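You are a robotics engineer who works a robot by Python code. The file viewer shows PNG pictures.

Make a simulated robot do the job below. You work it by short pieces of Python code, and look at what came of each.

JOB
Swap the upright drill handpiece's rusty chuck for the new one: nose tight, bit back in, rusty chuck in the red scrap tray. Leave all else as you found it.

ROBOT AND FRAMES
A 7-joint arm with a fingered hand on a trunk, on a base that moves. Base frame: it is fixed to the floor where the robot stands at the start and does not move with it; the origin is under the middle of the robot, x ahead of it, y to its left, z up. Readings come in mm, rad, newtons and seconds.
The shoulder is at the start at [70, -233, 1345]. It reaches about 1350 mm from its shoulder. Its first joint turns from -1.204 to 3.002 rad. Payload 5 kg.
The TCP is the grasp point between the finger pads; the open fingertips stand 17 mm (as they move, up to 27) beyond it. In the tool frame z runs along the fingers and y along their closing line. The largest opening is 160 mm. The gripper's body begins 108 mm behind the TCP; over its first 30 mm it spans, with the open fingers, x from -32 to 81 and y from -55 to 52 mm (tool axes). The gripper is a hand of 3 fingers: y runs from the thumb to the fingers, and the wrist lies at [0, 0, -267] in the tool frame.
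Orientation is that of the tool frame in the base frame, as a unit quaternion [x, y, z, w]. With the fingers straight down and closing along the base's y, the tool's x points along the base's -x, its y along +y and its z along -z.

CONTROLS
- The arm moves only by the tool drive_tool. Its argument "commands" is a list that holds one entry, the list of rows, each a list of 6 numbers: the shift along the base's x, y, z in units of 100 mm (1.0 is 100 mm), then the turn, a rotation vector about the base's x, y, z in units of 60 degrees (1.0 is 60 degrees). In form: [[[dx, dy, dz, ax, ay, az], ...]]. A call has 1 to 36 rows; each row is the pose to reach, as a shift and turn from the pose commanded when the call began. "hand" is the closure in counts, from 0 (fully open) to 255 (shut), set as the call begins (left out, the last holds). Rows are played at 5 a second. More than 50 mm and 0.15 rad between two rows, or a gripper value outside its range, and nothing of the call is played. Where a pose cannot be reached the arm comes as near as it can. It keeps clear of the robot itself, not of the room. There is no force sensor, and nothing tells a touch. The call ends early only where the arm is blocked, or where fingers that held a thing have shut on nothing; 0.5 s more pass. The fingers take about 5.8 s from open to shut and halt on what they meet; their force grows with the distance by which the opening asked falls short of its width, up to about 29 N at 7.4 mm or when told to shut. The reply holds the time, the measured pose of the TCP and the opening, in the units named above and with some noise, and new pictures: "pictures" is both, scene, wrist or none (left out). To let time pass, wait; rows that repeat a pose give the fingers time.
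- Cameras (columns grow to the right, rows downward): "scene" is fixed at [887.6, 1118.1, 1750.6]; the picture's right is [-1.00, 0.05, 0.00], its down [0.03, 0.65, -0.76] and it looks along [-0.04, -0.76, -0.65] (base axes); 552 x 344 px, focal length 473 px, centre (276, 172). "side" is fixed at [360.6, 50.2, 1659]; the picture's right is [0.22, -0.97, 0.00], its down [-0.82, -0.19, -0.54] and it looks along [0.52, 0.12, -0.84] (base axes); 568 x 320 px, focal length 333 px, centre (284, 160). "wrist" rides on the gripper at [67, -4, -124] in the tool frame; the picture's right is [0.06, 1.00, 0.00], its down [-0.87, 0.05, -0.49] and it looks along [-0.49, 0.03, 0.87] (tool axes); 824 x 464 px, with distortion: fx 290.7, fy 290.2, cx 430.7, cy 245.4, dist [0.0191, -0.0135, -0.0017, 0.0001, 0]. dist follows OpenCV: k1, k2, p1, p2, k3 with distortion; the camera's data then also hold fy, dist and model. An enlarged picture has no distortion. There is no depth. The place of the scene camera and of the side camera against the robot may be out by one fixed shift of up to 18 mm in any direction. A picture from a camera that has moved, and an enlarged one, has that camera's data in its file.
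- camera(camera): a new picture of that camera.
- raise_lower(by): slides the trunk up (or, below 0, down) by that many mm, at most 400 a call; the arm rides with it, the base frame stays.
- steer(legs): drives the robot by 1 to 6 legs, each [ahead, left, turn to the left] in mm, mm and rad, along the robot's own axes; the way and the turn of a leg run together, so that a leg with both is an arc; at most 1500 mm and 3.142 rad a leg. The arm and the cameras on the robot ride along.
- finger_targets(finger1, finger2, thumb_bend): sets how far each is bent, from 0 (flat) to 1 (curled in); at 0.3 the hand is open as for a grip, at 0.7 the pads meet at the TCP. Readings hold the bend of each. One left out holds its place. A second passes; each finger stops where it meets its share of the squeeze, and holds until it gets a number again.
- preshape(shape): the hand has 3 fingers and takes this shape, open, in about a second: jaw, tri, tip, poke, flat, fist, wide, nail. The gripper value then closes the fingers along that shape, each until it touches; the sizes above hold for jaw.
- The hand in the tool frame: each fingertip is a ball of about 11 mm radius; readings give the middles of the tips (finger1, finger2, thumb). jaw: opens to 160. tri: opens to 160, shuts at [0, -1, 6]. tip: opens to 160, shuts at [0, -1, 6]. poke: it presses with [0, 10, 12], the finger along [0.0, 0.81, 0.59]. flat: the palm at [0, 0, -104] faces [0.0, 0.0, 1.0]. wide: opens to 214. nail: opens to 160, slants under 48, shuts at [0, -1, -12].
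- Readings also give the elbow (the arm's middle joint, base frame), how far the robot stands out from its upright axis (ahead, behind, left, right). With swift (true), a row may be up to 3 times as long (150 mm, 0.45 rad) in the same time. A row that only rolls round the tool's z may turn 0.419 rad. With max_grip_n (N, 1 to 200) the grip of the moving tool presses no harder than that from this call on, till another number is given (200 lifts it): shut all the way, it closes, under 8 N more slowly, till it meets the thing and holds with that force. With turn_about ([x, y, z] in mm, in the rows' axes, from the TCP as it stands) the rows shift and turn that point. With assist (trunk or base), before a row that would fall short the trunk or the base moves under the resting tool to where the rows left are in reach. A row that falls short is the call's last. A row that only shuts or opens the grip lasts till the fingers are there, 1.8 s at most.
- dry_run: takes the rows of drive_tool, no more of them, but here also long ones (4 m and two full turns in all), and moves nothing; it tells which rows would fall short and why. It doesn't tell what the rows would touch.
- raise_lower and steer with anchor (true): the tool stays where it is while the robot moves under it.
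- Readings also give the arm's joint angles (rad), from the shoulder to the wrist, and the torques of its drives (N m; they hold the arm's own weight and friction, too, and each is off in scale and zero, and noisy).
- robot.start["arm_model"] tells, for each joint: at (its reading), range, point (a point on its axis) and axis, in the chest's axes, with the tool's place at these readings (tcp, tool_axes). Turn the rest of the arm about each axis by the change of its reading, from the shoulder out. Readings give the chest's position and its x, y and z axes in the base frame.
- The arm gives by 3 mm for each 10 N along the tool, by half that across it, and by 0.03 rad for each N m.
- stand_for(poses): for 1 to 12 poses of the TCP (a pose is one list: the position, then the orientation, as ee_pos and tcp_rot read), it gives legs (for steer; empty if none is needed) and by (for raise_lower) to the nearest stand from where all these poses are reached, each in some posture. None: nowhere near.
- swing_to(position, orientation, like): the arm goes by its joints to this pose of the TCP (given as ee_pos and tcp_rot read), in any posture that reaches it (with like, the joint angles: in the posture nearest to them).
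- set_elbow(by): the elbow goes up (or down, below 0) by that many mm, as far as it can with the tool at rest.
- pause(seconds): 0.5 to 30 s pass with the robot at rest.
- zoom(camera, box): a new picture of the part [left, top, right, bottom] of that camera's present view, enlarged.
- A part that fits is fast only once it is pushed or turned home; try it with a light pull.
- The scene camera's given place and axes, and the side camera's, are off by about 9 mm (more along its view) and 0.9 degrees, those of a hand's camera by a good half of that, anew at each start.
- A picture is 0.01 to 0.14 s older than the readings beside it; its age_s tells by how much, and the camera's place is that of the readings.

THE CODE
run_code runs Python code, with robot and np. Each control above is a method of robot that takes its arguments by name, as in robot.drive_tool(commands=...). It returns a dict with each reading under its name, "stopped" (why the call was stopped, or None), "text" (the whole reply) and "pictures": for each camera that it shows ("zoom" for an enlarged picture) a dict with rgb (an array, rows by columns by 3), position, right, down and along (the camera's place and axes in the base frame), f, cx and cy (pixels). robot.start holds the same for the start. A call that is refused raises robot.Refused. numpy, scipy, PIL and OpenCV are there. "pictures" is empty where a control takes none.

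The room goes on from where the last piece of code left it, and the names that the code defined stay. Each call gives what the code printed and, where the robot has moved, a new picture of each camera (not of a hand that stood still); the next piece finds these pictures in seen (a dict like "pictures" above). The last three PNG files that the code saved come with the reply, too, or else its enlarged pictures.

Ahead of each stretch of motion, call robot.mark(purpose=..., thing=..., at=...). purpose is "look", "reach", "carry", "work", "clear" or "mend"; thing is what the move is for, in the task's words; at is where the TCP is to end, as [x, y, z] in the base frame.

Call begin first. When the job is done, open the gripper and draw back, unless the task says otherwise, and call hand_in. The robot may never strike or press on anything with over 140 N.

Request:
begin()

```text
The code runs in /workdir/runs/start0.
time_s: 0.0
ee_pos: [450.4, 166.2, 1030.7]
tcp_rot: [0.0, 1.0, 0.001, -0.001]
grip_width: 159.8
shape: jaw
bend: [0.3, 0.3, 0.3]
fingertips: [[15.2, 89.4, 6.8], [-14.9, 90.3, 6.0], [0.2, -92.3, 4.8]]
joint angles: [1.733, 0.038, -1.6, 2.169, -1.461, 0.119, 2.136]
joint torques: [46.25, -1.31, 15.04, -1.6, 0.28, 0.07, 0.09]
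elbow: [624.8, -217.2, 1436.6]
trunk travel left (down, up): [-735.0, 205.0]
robot x, y, heading: [-2.0, -0.3, -0.003]
stands out: [722.0, 280.0, 280.0, 312.0]
chest position: [5.6, -2.7, 1345.6]
chest axes: [[1.0, 0.0, -0.0043], [0.0, 1.0, 0.0012], [0.0043, -0.0012, 1.0]]
at 0 s; pictures: scene, wrist, side
```

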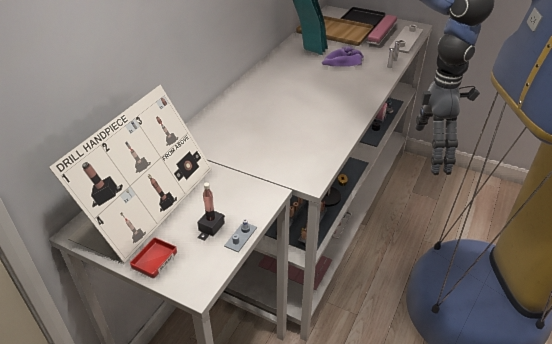

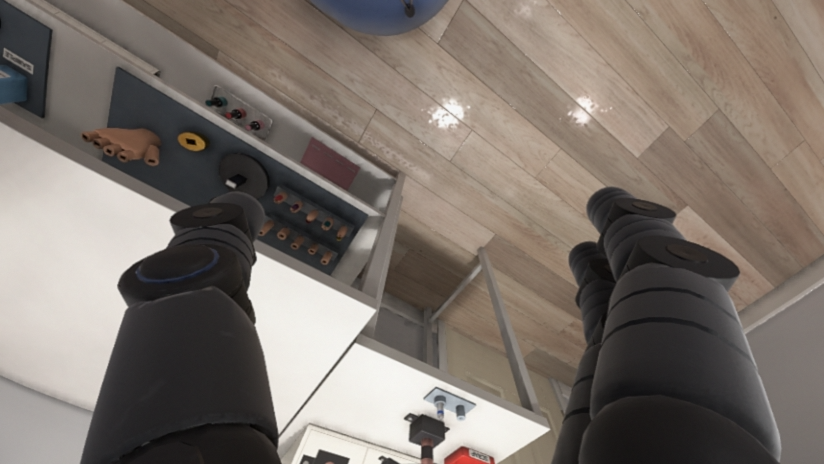

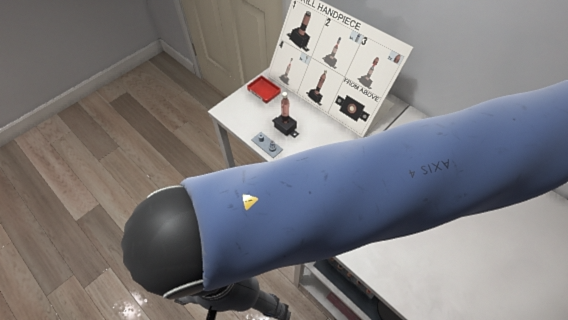

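```python
from PIL import Image
import json
print({k:(v if k not in('pictures','text') else None) for k,v in robot.start.items()})
def sv(p,name,scale=1):
    im=Image.fromarray(np.asarray(p['rgb']).astype(np.uint8))
    if scale!=1: im=im.resize((int(im.width*scale),int(im.height*scale)),Image.LANCZOS)
    im.save(name)
def zm(cam,box,name,scale=1):
    r=robot.zoom(camera=cam,box=box); p=r['pictures']['zoom']; sv(p,name,scale); return p
z1=zm('scene',[40,75,220,265],'z1.png',2)
z2=zm('scene',[170,170,270,260],'z2.png',2)
z3=zm('side',[265,0,420,140],'z3.png',2)
for z in (z1,z2,z3): print({k:(v if k!='rgb' else v.shape) for k,v in z.items()})
```

```text
{'stopped': None, 'text': None, 'time_s': 0.0, 'ee_pos': [450.4, 166.2, 1030.7], 'tcp_rot': [0.0, 1.0, 0.001, -0.001], 'grip_width': 159.8, 'shape': 'jaw', 'bend': [0.3, 0.3, 0.3], 'fingertips': [[15.2, 89.4, 6.8], [-14.9, 90.3, 6.0], [0.2, -92.3, 4.8]], 'joint angles': [1.733, 0.038, -1.6, 2.169, -1.461, 0.119, 2.136], 'joint torques': [46.25, -1.31, 15.04, -1.6, 0.28, 0.07, 0.09], 'elbow': [624.8, -217.2, 1436.6], 'trunk travel left (down, up)': [-735.0, 205.0], 'robot x, y, heading': [-2.0, -0.3, -0.003], 'stands out': [722.0, 280.0, 280.0, 312.0], 'chest position': [5.6, -2.7, 1345.6], 'chest axes': [[1.0, 0.0, -0.0043], [0.0, 1.0, 0.0012], [0.0043, -0.0012, 1.0]], 'pictures': None, 'arm_model': {'at': [1.73329, 0.03805, -1.60047, 2.17032, -1.46136, 0.11816, 2.13646], 'range': [[-1.15192, 2.96706], [-0.40143, 2.56563], [-2.56563, 2.56563], [0.03491, 2.51327], [-1.46608, 1.46608], [-2.00713, 2.00713], [-3.00197, 3.00197]], 'point': [[64.2, -143.6, 1.0], [64.2, -231.6, 1.1], [230.2, -238.0, 29.1], [619.2, -215.2, 93.4], [429.8, 163.7, 49.9], [439.9, 169.6, -43.6], [440.3, 169.5, -98.6]], 'axis': [[0.0, -1.0, 0.0012],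 [0.166, -0.0012, -0.9861], [0.9854, -0.0378, 0.166], [-0.1649, 0.0308, 0.9858], [0.8375, 0.5323, 0.1234], [-0.5359, 0.8443, -0.0052], [0.0076, -0.0013, -1.0]], 'slides': [False, False, False, False, False, False, False], 'tcp': [441.9, 169.2, -310.3], 'tool_axes': [[-1.0, 0.0001, -0.0076], [0.0001, 1.0, -0.0013], [0.0076, -0.0013, -1.0]]}}
{'position': array([ 887.6, 1118.1, 1750.6]), 'right': array([-0.9987,  0.0501,  0.    ]), 'down': array([ 0.0324,  0.6467, -0.7621]), 'along': array([-0.0382, -0.7611, -0.6475]), 'f': 855.6, 'cx': 499.7, 'cy': 175.6, 'age_s': 0.107, 'rgb': (344, 552, 3)}
{'position': array([ 887.6, 1118.1, 1750.6]), 'right': array([-0.9987,  0.0501,  0.    ]), 'down': array([ 0.0324,  0.6467, -0.7621]), 'along': array([-0.0382, -0.7611, -0.6475]), 'f': 1806.3, 'cx': 490.0, 'cy': 7.6, 'age_s': 0.107, 'rgb': (344, 552, 3)}
{'position': array([ 360.6,   50.2, 1659. ]), 'right': array([ 0.2224, -0.975 ,  0.    ]), 'down': array([-0.8217, -0.1874, -0.5382]), 'along': array([ 0.5248,  0.1197, -0.8428]), 'f': 760.3, 'cx': 150.3, 'cy': 365.7, 'age_s': 0.098, 'rgb': (320, 568, 3)}
at 0 s; pictures: z1.png, z2.png, z3.png
```

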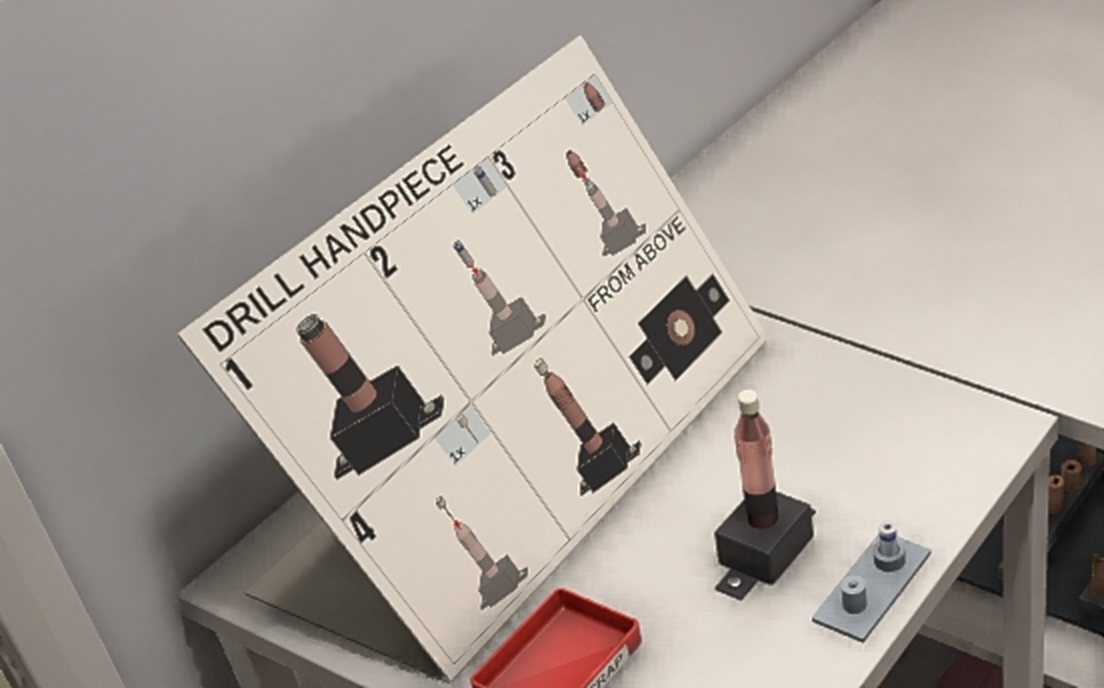

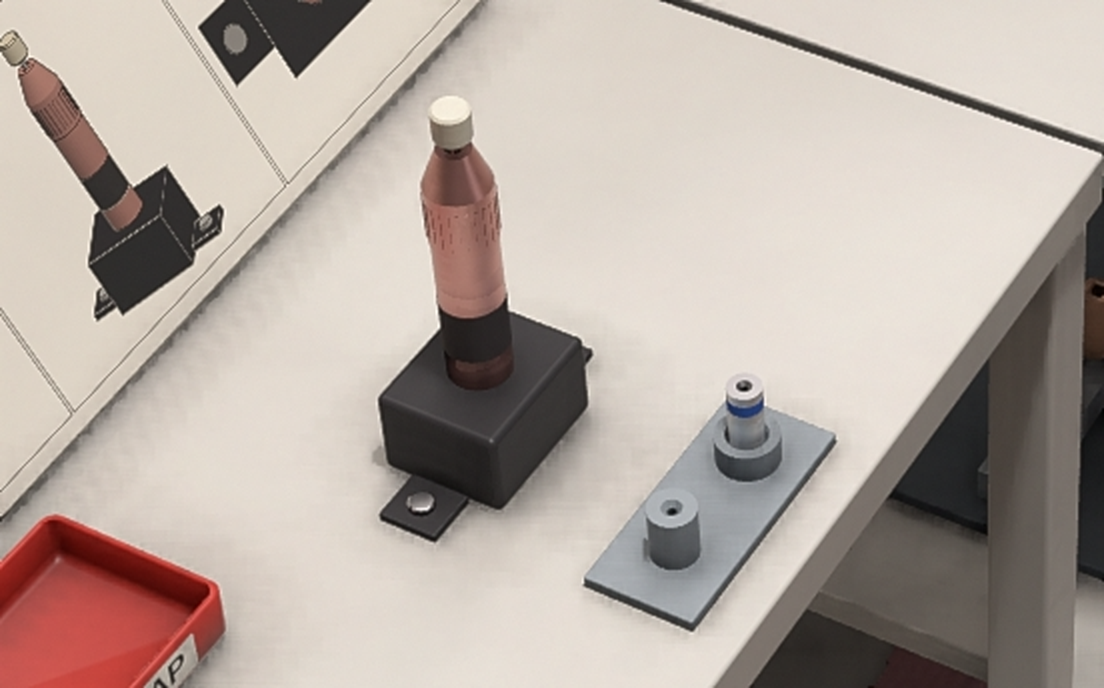

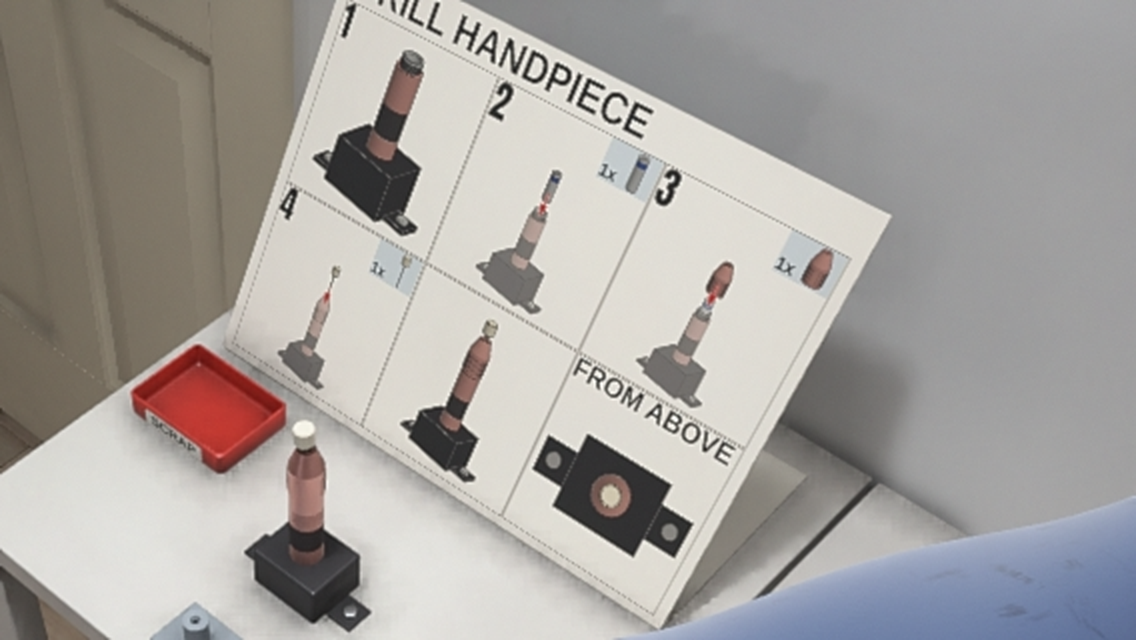

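```python
def mont(ps,name,cols=2,scale=1.5):
    ims=[Image.fromarray(np.asarray(p['rgb']).astype(np.uint8)) for p in ps]
    ims=[i.resize((int(i.width*scale),int(i.height*scale)),Image.LANCZOS) for i in ims]
    w=max(i.width for i in ims);h=max(i.height for i in ims)
    rows=(len(ims)+cols-1)//cols
    M=Image.new('RGB',(w*cols,h*rows))
    for k,i in enumerate(ims): M.paste(i,((k%cols)*w,(k//cols)*h))
    M.save(name)
def Z(cam,box): return robot.zoom(camera=cam,box=box)['pictures']['zoom']
a=[Z('side',[280,5,330,55]),Z('side',[315,25,365,75]),Z('side',[350,45,405,95]),Z('side',[270,45,330,100])]
mont(a,'m1.png')
b=[Z('scene',[75,155,130,212]),Z('scene',[105,118,165,178]),Z('scene',[135,92,195,152]),Z('scene',[100,188,160,248])]
mont(b,'m2.png')
c=[Z('scene',[180,180,240,240]),Z('scene',[210,205,270,260]),Z('side',[255,85,315,140]),Z('side',[240,115,295,165])]
mont(c,'m3.png')
```

```text
at 0 s; pictures: m1.png, m2.png, m3.png
```

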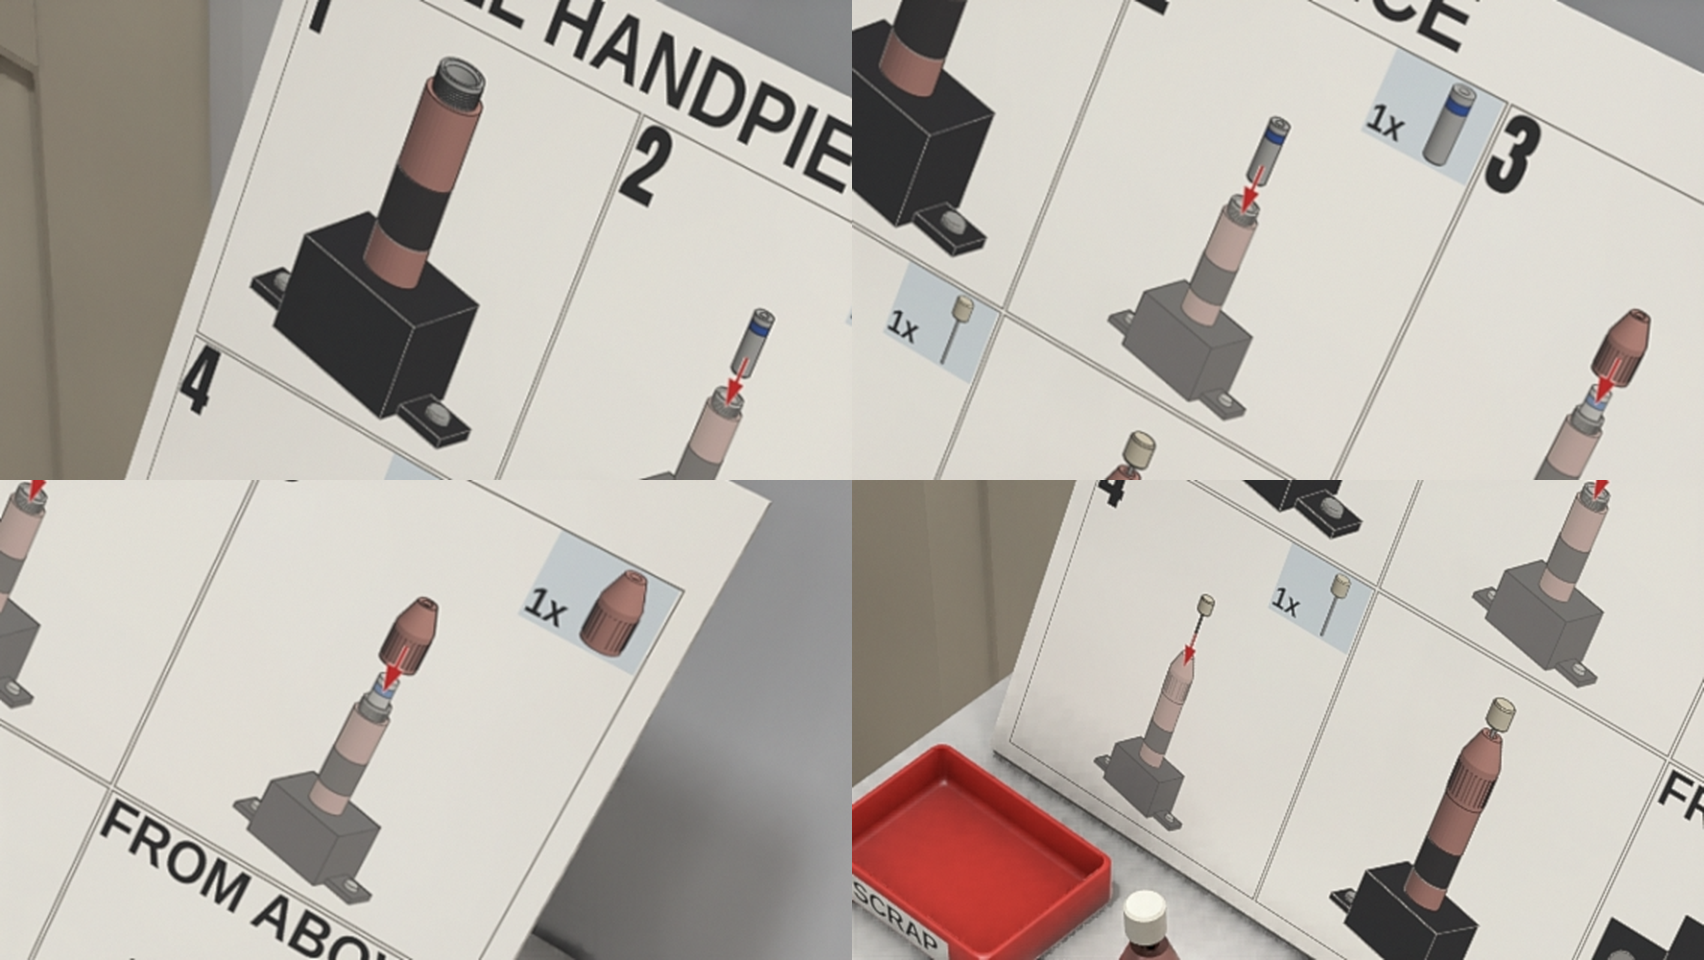

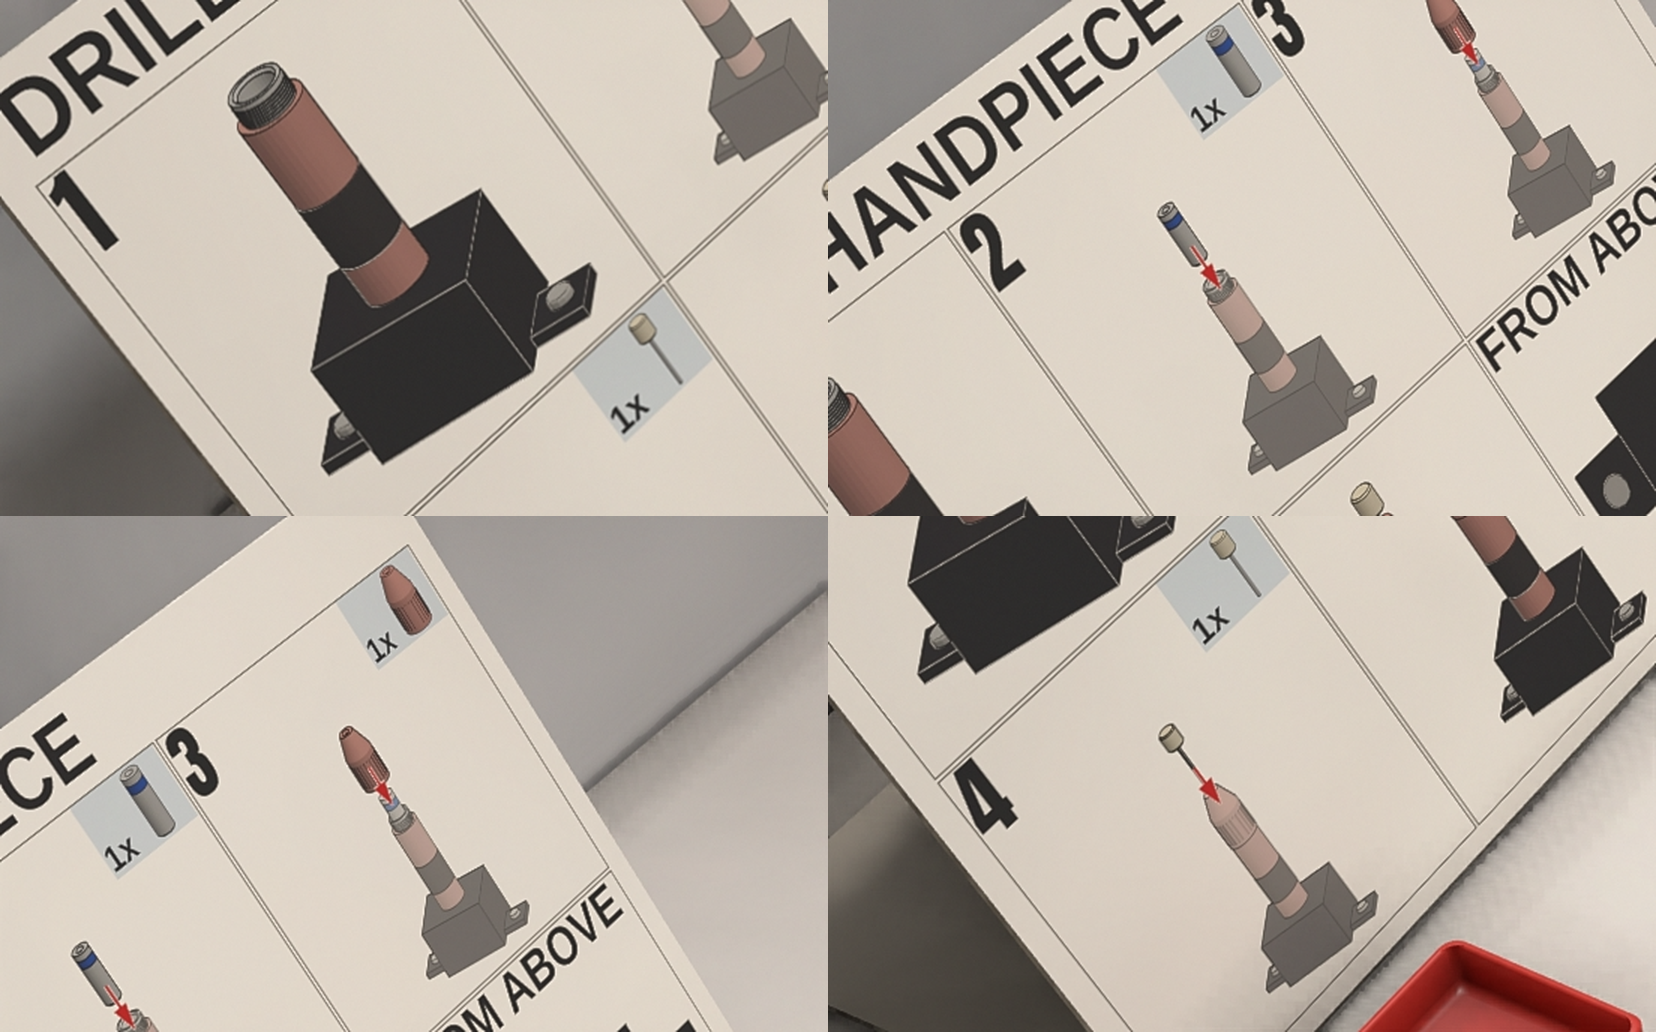

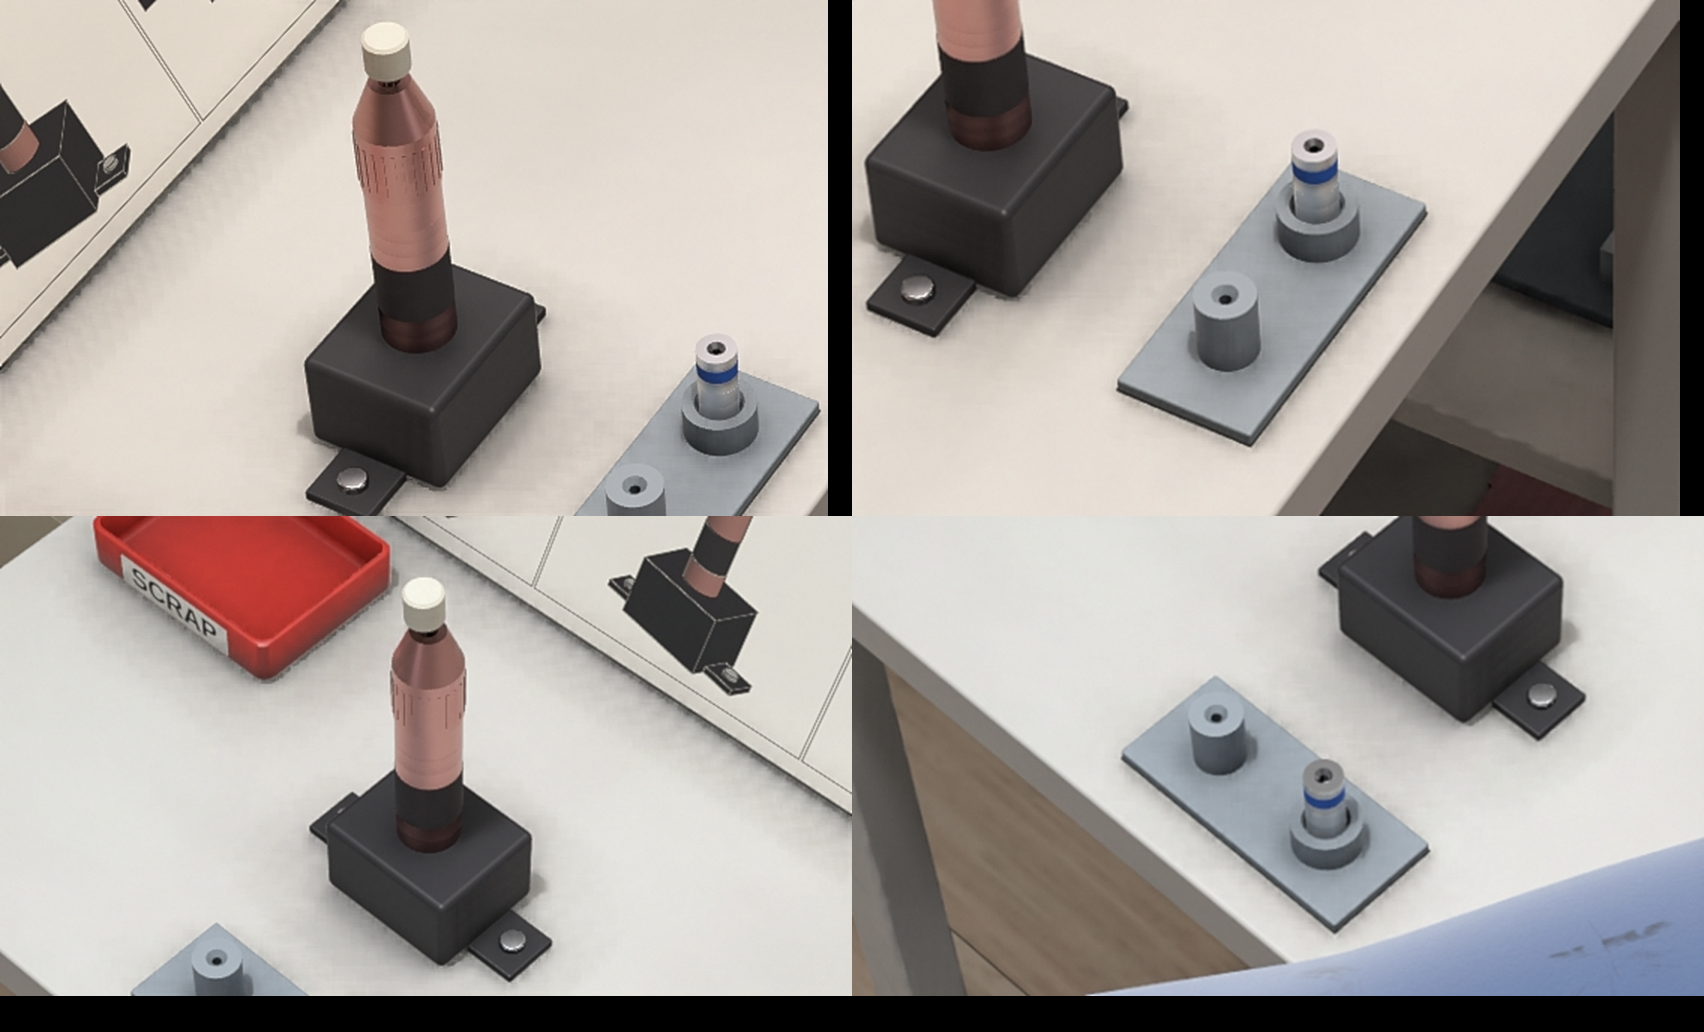

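```python
from scipy.spatial.transform import Rotation as Rot
import cv2
def ray(p,u,v):
    if 'dist' in p and p.get('dist') is not None and np.any(np.array(p['dist'])!=0):
        K=np.array([[p['f'],0,p['cx']],[0,p.get('fy',p['f']),p['cy']],[0,0,1]])
        x,y=cv2.undistortPoints(np.array([[[u,v]]],float),K,np.array(p['dist'],float))[0,0]
    else: x=(u-p['cx'])/p['f']; y=(v-p['cy'])/p['f']
    d=np.array(p['along'])+x*np.array(p['right'])+y*np.array(p['down'])
    return np.array(p['position'],float),d/np.linalg.norm(d)
def tri(rs):
    A=np.zeros((3,3));b_=np.zeros(3)
    for o,d in rs:
        M=np.eye(3)-np.outer(d,d);A+=M;b_+=M@o
    X=np.linalg.solve(A,b_)
    return X,[round(float(np.linalg.norm(np.cross(X-o,d))),2) for o,d in rs]
def onz(p,u,v,z):
    o,d=ray(p,u,v); return o+d*(z-o[2])/d[2]
def proj(p,X):
    D=np.asarray(X,float)-np.array(p['position']); 
    x=D@np.array(p['right']);y=D@np.array(p['down']);z=D@np.array(p['along'])
    x=x/z;y=y/z
    if 'dist' in p and p.get('dist') is not None:
        k1,k2,p1,p2,k3=p['dist'];r2=x*x+y*y;g=1+k1*r2+k2*r2*r2
        x,y=x*g+2*p1*x*y+p2*(r2+2*x*x),y*g+p1*(r2+2*y*y)+2*p2*x*y
    return np.stack([p['cx']+p['f']*x,p['cy']+p.get('fy',p['f'])*y],-1)
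np.set_printoptions(precision=2,suppress=True,linewidth=160)
s=1.5
F={'bit top':((0,385,38),(2,423,591-516)),
'chuck top':((1,1314-852,146),(3,1323-852,776-516)),
'holder top':((1,1225-852,295),(3,1216-852,714-516)),
'plate c1':((1,1118-852,384),(3,1216-852,677-516)),
'plate c2':((1,1250-852,438),(3,1122-852,753-516)),
'plate c3':((1,1426-852,207),(3,1335-852,927-516)),
'block c':((0,434,408),(2,329,841-516)),
'block c2':((0,532,295),(2,438,907-516)),
}
for k,v in F.items():
    print(k,*tri([ray(c[i],u/s,w/s) for i,u,w in v]))
S0=robot.start['pictures']
for k in S0: print(k,{kk:(vv if kk!='rgb' else vv.shape) for kk,vv in S0[k].items()})
for k,(p,q) in {'board tl':((50,165),None),'board tr':((162,85),(413,47)),'board br':((211,169),(363,137)),'board bl':((127,262),(268,76)),'tray':((153,258),(263,89)),'table corner':((201,313),(208,111))}.items():
    if q: print(k,*tri([ray(S0['scene'],*p),ray(S0['side'],*q)]))
w=Z('wrist',[390,380,510,464]); sv(w,'w.png',1.5)
```

```text
bit top [1024.41  202.96  943.11] [5.8, 5.8]
chuck top [931.   221.08 822.83] [5.66, 5.66]
holder top [956.97 264.51 808.88] [5.87, 5.87]
plate c1 [988.86 274.71 784.79] [6.26, 6.26]
plate c2 [950.9  297.17 785.15] [5.95, 5.95]
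plate c3 [899.66 210.64 784.28] [5.86, 5.86]
block c [1017.63  235.68  814.01] [3.31, 3.31]
block c2 [990.25 189.61 818.42] [5.87, 5.87]
scene {'position': array([ 887.6, 1118.1, 1750.6]), 'right': array([-1.  ,  0.05,  0.  ]), 'down': array([ 0.03,  0.65, -0.76]), 'along': array([-0.04, -0.76, -0.65]), 'f': 472.6, 'cx': 276.0, 'cy': 172.0, 'age_s': 0.107, 'rgb': (344, 552, 3)}
wrist {'position': array([ 384.7,  163.2, 1155.3]), 'right': array([-0.06,  1.  ,  0.  ]), 'down': array([0.87, 0.05, 0.49]), 'along': array([ 0.49,  0.03, -0.87]), 'f': 290.7, 'cx': 430.7, 'cy': 245.4, 'fy': 290.2, 'dist': array([ 0.02, -0.01, -0.  ,  0.  ,  0.  ]), 'model': 'radial', 'age_s': 0.103, 'rgb': (464, 824, 3)}
side {'position': array([ 360.6,   50.2, 1659. ]), 'right': array([ 0.22, -0.97,  0.  ]), 'down': array([-0.82, -0.19, -0.54]), 'along': array([ 0.52,  0.12, -0.84]), 'f': 332.6, 'cx': 284.0, 'cy': 160.0, 'age_s': 0.098, 'rgb': (320, 568, 3)}
board tr [1165.15 -123.96 1052.76] [8.38, 8.38]
board br [1042.59  -53.91  782.04] [7.47, 7.47]
board bl [1239.12  315.98  787.45] [8.64, 8.64]
tray [1169.37  314.5   793.88] [5.41, 5.41]
table corner [1036.63  476.43  782.77] [6.13, 6.13]
at 0 s; pictures: w.png
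```

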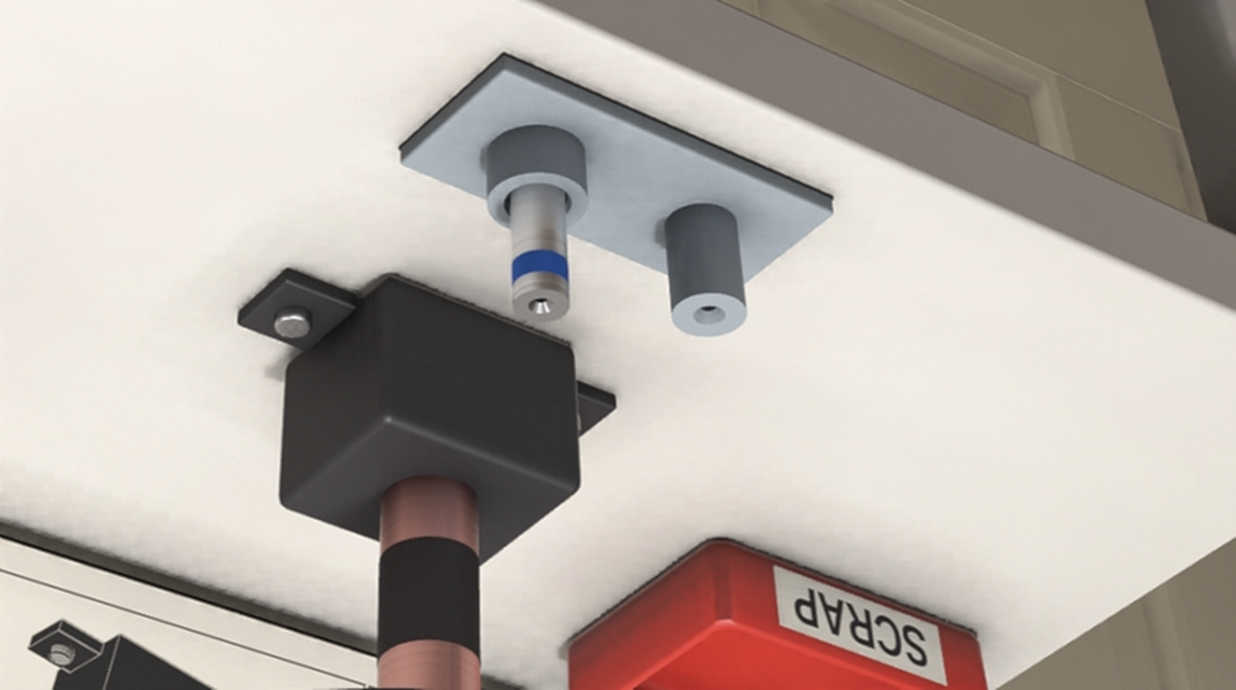

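```python
from scipy.optimize import least_squares
AM=robot.start['arm_model']
def fk(q):
    T=np.eye(4);pts=[]
    for i in range(7):
        ax=np.array(AM['axis'][i]);ax/=np.linalg.norm(ax);pt=np.array(AM['point'][i])
        pts.append(T[:3,:3]@pt+T[:3,3])
        R=Rot.from_rotvec(ax*(q[i]-AM['at'][i])).as_matrix()
        Ti=np.eye(4);Ti[:3,:3]=R;Ti[:3,3]=pt-R@pt;T=T@Ti
    return T[:3,:3]@np.array(AM['tcp'])+T[:3,3],T[:3,:3]@np.array(AM['tool_axes']).T,pts
RG=np.array(AM['range'])
R0=Rot.from_quat([0,1,0,0])
def Ry(yaw): return Rot.from_rotvec([0,0,np.radians(yaw)])*R0
def ik(p,R,base,q0,ez=None):
    bx,by,h,dz=base;Rb=Rot.from_rotvec([0,0,h]).as_matrix();o=np.array([bx,by,1345+dz])+Rb@np.array([6,0,0])
    pc=Rb.T@(np.array(p)-o);Rc=Rb.T@R.as_matrix()
    def f(q):
        P,Rr,pts=fk(q)
        return np.r_[(P-pc),300*Rot.from_matrix(Rr@Rc.T).as_rotvec(),0.5*(q-q0)[:6]] if ez is None else np.r_[(P-pc),300*Rot.from_matrix(Rr@Rc.T).as_rotvec(),0.02*(pts[3][2]-ez)]
    lo=RG[:,0].copy();hi=RG[:,1].copy();lo[6]=-9;hi[6]=9
    r=least_squares(f,np.clip(q0,lo+1e-3,hi-1e-3),bounds=(lo,hi))
    return r.x,np.linalg.norm(r.fun[:6]),Rb@fk(r.x)[2][3]+o
q0=np.array(AM['at'])
print('big table',onz(S0['scene'],320,198,780),onz(S0['scene'],431,25,780),'small',onz(S0['scene'],292,189,780),onz(S0['scene'],50,239,780))
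for base in [(150,0,0.5,0),(150,0,0.5,100),(150,0,0.5,180),(200,50,0.4,100),(200,50,0.4,0),(250,0,0.3,100)]:
    print(base)
    for p in [(1024,203,1010),(1024,203,910),(931,221,815),(1169,314,830)]:
        for ez in (None,-100):
            q,e,el=ik(p,Ry(0),base,q0,ez);print('  ',p,q,round(e,1),el)
poses=[[1024,203,z,*Ry(y).as_quat()] for z in (910,1010) for y in (0,120,240)]+[[931,221,815,*Ry(60).as_quat()],[1169,314,820,*Ry(60).as_quat()]]
print(robot.stand_for(poses=[[float(x) for x in p] for p in poses])['text'])
```

```text
big table [705.43 103.25 780.  ] [   -1.11 -1118.49   780.  ] small [785.72  59.45 780.  ] [1457.95  227.36  780.  ]
(150, 0, 0.5, 0)
   (1024, 203, 1010) [ 1.71  0.61 -1.77  1.48 -1.47  0.13  1.36] 0.0 [ 881.25 -197.81 1409.17]
   (1024, 203, 1010) [ 1.71  0.61 -1.77  1.48 -1.47  0.13  1.36] 0.1 [ 881.26 -197.92 1409.01]
   (1024, 203, 910) [ 1.6   0.6  -1.8   1.45 -1.37  0.05  1.35] 0.0 [ 885.02 -191.36 1354.22]
   (1024, 203, 910) [ 1.51  0.61 -1.64  1.43 -1.47 -0.03  1.31] 0.0 [ 884.07 -196.41 1316.32]
   (931, 221, 815) [ 1.5   0.59 -1.83  1.6  -1.27 -0.07  1.51] 0.0 [ 883.71 -182.19 1303.08]
   (931, 221, 815) [ 1.36  0.6  -1.61  1.58 -1.42 -0.17  1.46] 0.0 [ 875.78 -194.63 1245.  ]
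   (1169, 314, 830) [ 1.52  0.14 -2.12  0.54 -1.22  0.44  0.99] 0.0 [ 835.71   56.78 1297.85]
   (1169, 314, 830) [ 1.35  0.1  -0.97  0.18 -1.43 -0.6   0.47] 0.0 [ 819.94   73.9  1245.  ]
(150, 0, 0.5, 100)
   (1024, 203, 1010) [ 1.6   0.6  -1.8   1.45 -1.37  0.05  1.35] 0.0 [ 885.02 -191.36 1454.22]
   (1024, 203, 1010) [ 1.51  0.61 -1.64  1.43 -1.47 -0.03  1.31] 0.0 [ 884.07 -196.41 1416.32]
   (1024, 203, 910) [ 1.49  0.58 -1.83  1.38 -1.26 -0.    1.31] 0.0 [ 883.6  -177.54 1400.56]
   (1024, 203, 910) [ 1.36  0.59 -1.58  1.35 -1.4  -0.14  1.24] 0.0 [ 876.02 -188.5  1345.  ]
   (931, 221, 815) [ 1.39  0.55 -1.88  1.49 -1.16 -0.12  1.45] 0.0 [ 876.68 -164.54 1346.97]
   (931, 221, 815) [ 1.38  0.55 -1.87  1.49 -1.17 -0.12  1.44] 0.0 [ 876.33 -165.35 1345.  ]
   (1169, 314, 830) [ 1.44  0.06 -2.47  0.47 -0.91  0.7   1.22] 0.0 [ 812.74   87.42 1343.37]
   (1169, 314, 830) [ 1.44  0.06 -2.48  0.47 -0.9   0.7   1.23] 0.0 [ 813.37   86.87 1345.  ]
(150, 0, 0.5, 180)
   (1024, 203, 1010) [ 1.51  0.58 -1.83  1.4  -1.28  0.01  1.32] 0.0 [ 884.32 -180.86 1491.51]
   (1024, 203, 1010) [ 1.35  0.6  -1.53  1.36 -1.45 -0.15  1.25] 0.0 [ 875.91 -191.61 1425.  ]
   (1024, 203, 910) [ 1.4   0.54 -1.86  1.29 -1.18 -0.03  1.26] 0.0 [ 878.09 -161.4  1435.41]
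   (1024, 203, 910) [ 1.38  0.55 -1.81  1.29 -1.2  -0.06  1.25] 0.0 [ 876.33 -165.04 1425.  ]
   (931, 221, 815) [ 1.3   0.5  -1.9   1.38 -1.08 -0.15  1.38] 0.0 [ 865.67 -146.5  1379.83]
   (931, 221, 815) [ 1.41  0.46 -2.11  1.4  -0.95 -0.05  1.47] 0.0 [ 874.06 -119.31 1425.  ]
   (1169, 314, 830) [ 1.28 -0.01 -2.57  0.24 -0.81  0.78  1.25] 8.8 [ 774.84  106.91 1336.7 ]
   (1169, 314, 830) [ 1.28 -0.01 -2.57  0.25 -0.81  0.78  1.25] 8.8 [ 775.34  106.57 1337.41]
(200, 50, 0.4, 100)
   (1024, 203, 1010) [ 1.6   0.58 -1.79  1.59 -1.37  0.03  1.41] 0.0 [ 913.99 -200.06 1454.42]
   (1024, 203, 1010) [ 1.51  0.59 -1.64  1.57 -1.47 -0.04  1.38] 0.0 [ 912.67 -205.15 1416.76]
   (1024, 203, 910) [ 1.49  0.55 -1.83  1.52 -1.26 -0.05  1.36] 0.0 [ 913.5  -187.07 1400.15]
   (1024, 203, 910) [ 1.36  0.57 -1.61  1.49 -1.4  -0.16  1.31] 0.0 [ 905.04 -198.22 1345.  ]
   (931, 221, 815) [ 1.39  0.51 -1.89  1.62 -1.17 -0.17  1.49] 0.0 [ 907.36 -168.99 1343.86]
   (931, 221, 815) [ 1.39  0.51 -1.89  1.62 -1.17 -0.17  1.49] 0.0 [ 907.6  -168.51 1345.  ]
   (1169, 314, 830) [ 1.4   0.15 -1.94  0.67 -1.18  0.2   0.99] 0.0 [ 880.77   33.   1338.11]
   (1169, 314, 830) [ 1.41  0.15 -2.    0.69 -1.16  0.24  1.02] 0.0 [ 881.71   34.33 1345.  ]
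(200, 50, 0.4, 0)
   (1024, 203, 1010) [ 1.71  0.59 -1.75  1.62 -1.47  0.12  1.42] 0.0 [ 909.6  -206.55 1409.98]
   (1024, 203, 1010) [ 1.71  0.59 -1.75  1.62 -1.47  0.12  1.42] 0.1 [ 909.61 -206.66 1409.82]
   (1024, 203, 910) [ 1.6   0.58 -1.79  1.59 -1.37  0.03  1.41] 0.0 [ 913.99 -200.06 1354.42]
   (1024, 203, 910) [ 1.51  0.59 -1.64  1.57 -1.47 -0.04  1.38] 0.0 [ 912.67 -205.15 1316.76]
   (931, 221, 815) [ 1.49  0.55 -1.84  1.72 -1.28 -0.1   1.56] 0.0 [ 913.74 -185.09 1300.91]
   (931, 221, 815) [ 1.36  0.57 -1.64  1.7  -1.42 -0.19  1.53] 0.0 [ 905.13 -197.45 1245.  ]
   (1169, 314, 830) [ 1.51  0.22 -1.89  0.82 -1.28  0.18  1.04] 0.0 [ 899.03    0.49 1300.8 ]
   (1169, 314, 830) [ 1.38  0.22 -1.5   0.74 -1.45 -0.14  0.9 ] 0.0 [ 892.67   -4.33 1245.  ]
(250, 0, 0.3, 100)
   (1024, 203, 1010) [ 1.6   0.38 -1.78  1.57 -1.37  0.03  1.49] 0.0 [ 948.25 -207.85 1454.79]
   (1024, 203, 1010) [ 1.52  0.39 -1.65  1.55 -1.47 -0.04  1.46] 0.0 [ 947.46 -213.1  1416.71]
   (1024, 203, 910) [ 1.49  0.36 -1.84  1.5  -1.27 -0.05  1.45] 0.0 [ 946.16 -196.02 1396.52]
   (1024, 203, 910) [ 1.38  0.37 -1.65  1.47 -1.4  -0.16  1.39] 0.0 [ 939.18 -206.8  1345.  ]
   (931, 221, 815) [ 1.39  0.31 -1.9   1.58 -1.19 -0.18  1.57] 0.0 [ 936.81 -172.9  1336.06]
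   (931, 221, 815) [ 1.4   0.3  -1.93  1.59 -1.17 -0.16  1.58] 0.0 [ 938.32 -169.13 1345.  ]
   (1169, 314, 830) [ 1.4  -0.05 -1.99  0.62 -1.18  0.23  1.05] 0.0 [ 891.19   20.79 1336.  ]
   (1169, 314, 830) [ 1.42 -0.05 -2.07  0.64 -1.14  0.29  1.1 ] 0.0 [ 892.52   22.03 1345.  ]
legs: [[225.0, 150.0, 0.0], [0.0, 0.0, 0.524]]
by: 0.0
at 0 s; pictures: scene, wrist, side
```

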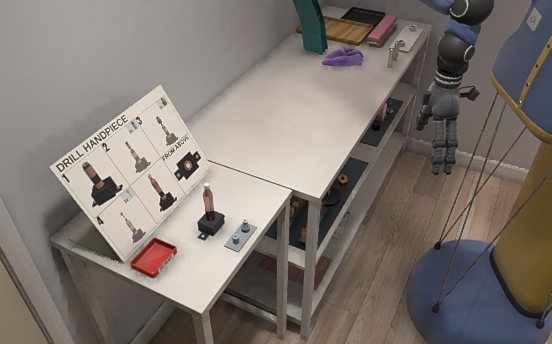

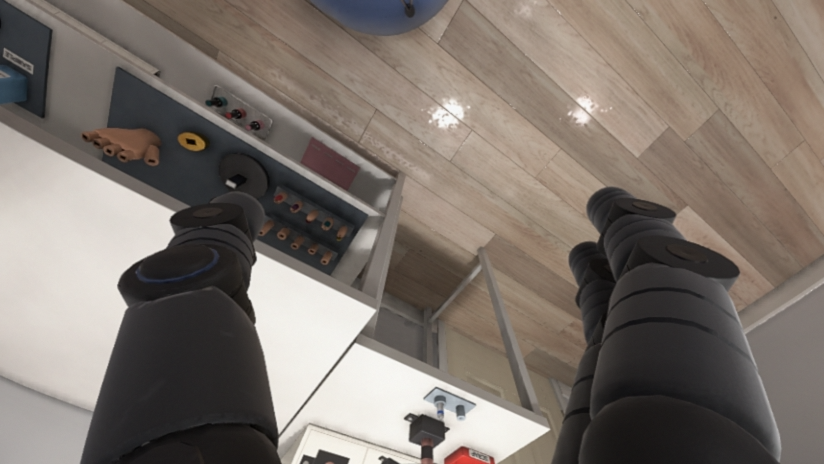

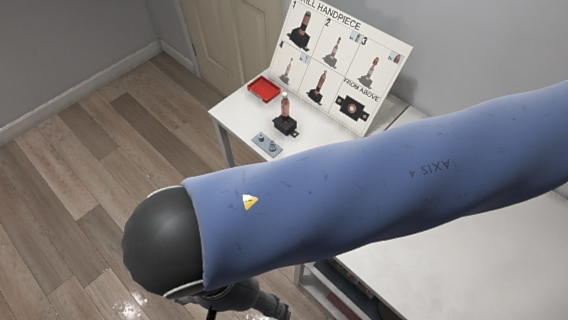

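```python
mont([Z('scene',[405,80,485,180]),Z('scene',[415,125,475,180]),Z('wrist',[100,180,300,320]),Z('wrist',[550,170,750,320])],'m1.png',scale=1.1)
```

```text
at 0 s; pictures: m1.png
```

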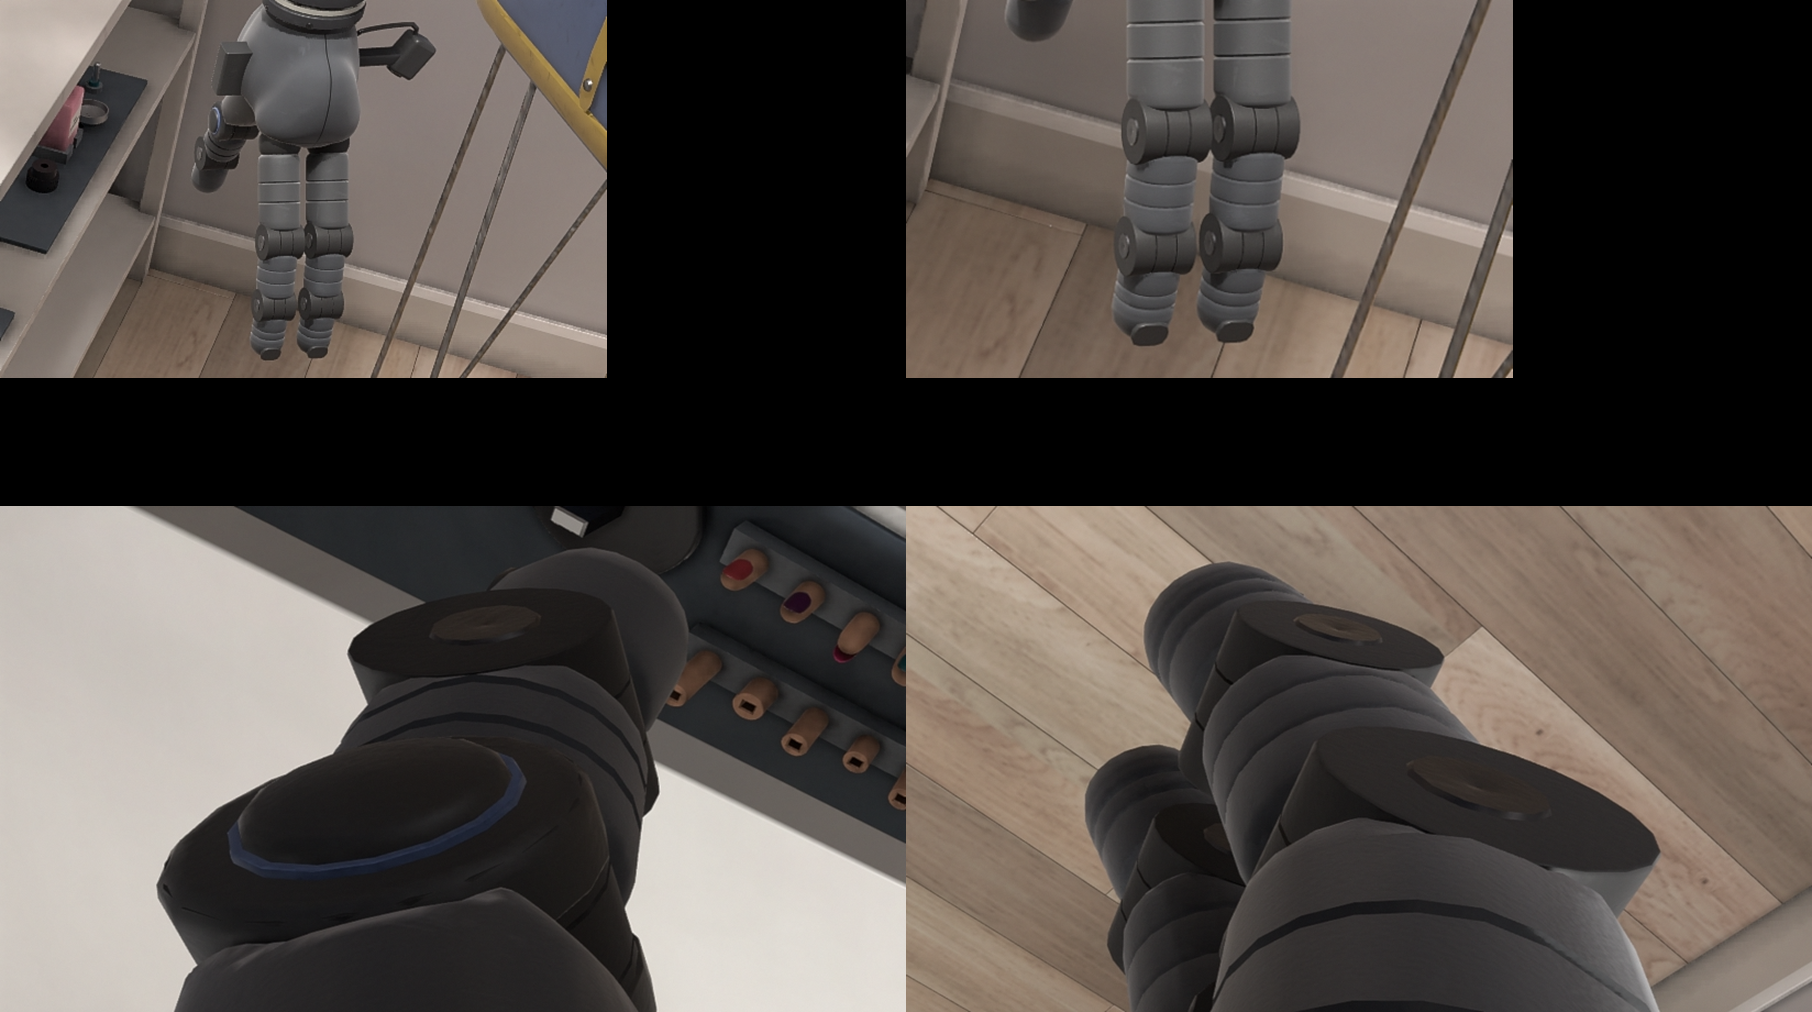

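```python
robot.mark(purpose='reach',thing='bit',at=[1024,203,942])
r=robot.steer(legs=[[215,40,0.45]]); print(r['text'])
r=robot.raise_lower(by=100,anchor=True); print(r['text'])
for i in range(4):
    rr=robot.camera(camera='wrist'); p=rr['pictures']['wrist']; print(list(rr.keys()) if i==0 else '',p['position'],p['along']*100,p['right']*100)
print({k:(v if k!='rgb' else 0) for k,v in robot.camera(camera='side')['pictures']['side'].items()})
```

```text
time_s: 2.4
ee_pos: [531.9, 429.7, 1031.5]
tcp_rot: [-0.22, 0.976, 0.0, -0.001]
grip_width: 159.9
shape: jaw
bend: [0.3, 0.3, 0.3]
fingertips: [[14.6, 90.5, 5.7], [-14.4, 89.7, 5.8], [0.2, -92.3, 4.8]]
joint angles: [1.733, 0.038, -1.6, 2.169, -1.461, 0.119, 2.135]
joint torques: [45.9, -1.34, 15.02, -1.16, 0.26, -0.06, 0.1]
elbow: [854.5, 158.3, 1434.4]
trunk travel left (down, up): [-735.0, 205.0]
robot x, y, heading: [196.9, 86.4, 0.445]
stands out: [723.0, 280.0, 280.0, 312.0]
chest position: [202.5, 86.5, 1344.5]
chest axes: [[0.903, 0.4296, -0.0047], [-0.4296, 0.903, 0.0011], [0.0047, 0.001, 1.0]]
time_s: 4.6
ee_pos: [530.7, 428.1, 1030.3]
tcp_rot: [-0.22, 0.976, 0.001, -0.001]
grip_width: 159.9
shape: jaw
bend: [0.3, 0.3, 0.3]
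fingertips: [[14.6, 90.5, 5.7], [-14.4, 89.7, 5.8], [0.2, -92.3, 4.8]]
joint angles: [1.611, 0.023, -1.731, 2.131, -1.414, -0.052, 2.101]
joint torques: [46.66, -2.46, 14.62, 1.31, 0.35, -0.17, 0.05]
elbow: [858.5, 165.7, 1459.2]
trunk travel left (down, up): [-835.0, 105.0]
robot x, y, heading: [196.6, 86.1, 0.445]
stands out: [723.0, 280.0, 280.0, 309.0]
chest position: [202.2, 85.8, 1444.4]
chest axes: [[0.9032, 0.4292, -0.0044], [-0.4292, 0.9032, 0.0011], [0.0044, 0.0009, 1.0]]
['stopped', 'text', 'taken', 'pictures'] [ 471.7  397.4 1155.3] [ 42.76  23.88 -87.18] [-48.51  87.44   0.16]
 [ 471.7  397.4 1155.3] [ 42.76  23.88 -87.18] [-48.51  87.44   0.16]
 [ 471.7  397.4 1155.3] [ 42.76  23.88 -87.18] [-48.51  87.44   0.16]
 [ 471.7  397.4 1155.3] [ 42.76  23.88 -87.18] [-48.51  87.44   0.16]
{'position': array([ 360.6,   50.2, 1659. ]), 'right': array([ 0.22, -0.97,  0.  ]), 'down': array([-0.82, -0.19, -0.54]), 'along': array([ 0.52,  0.12, -0.84]), 'f': 332.6, 'cx': 284.0, 'cy': 160.0, 'age_s': 0.097, 'rgb': 0}
at 5 s; pictures: scene, wrist, side
```

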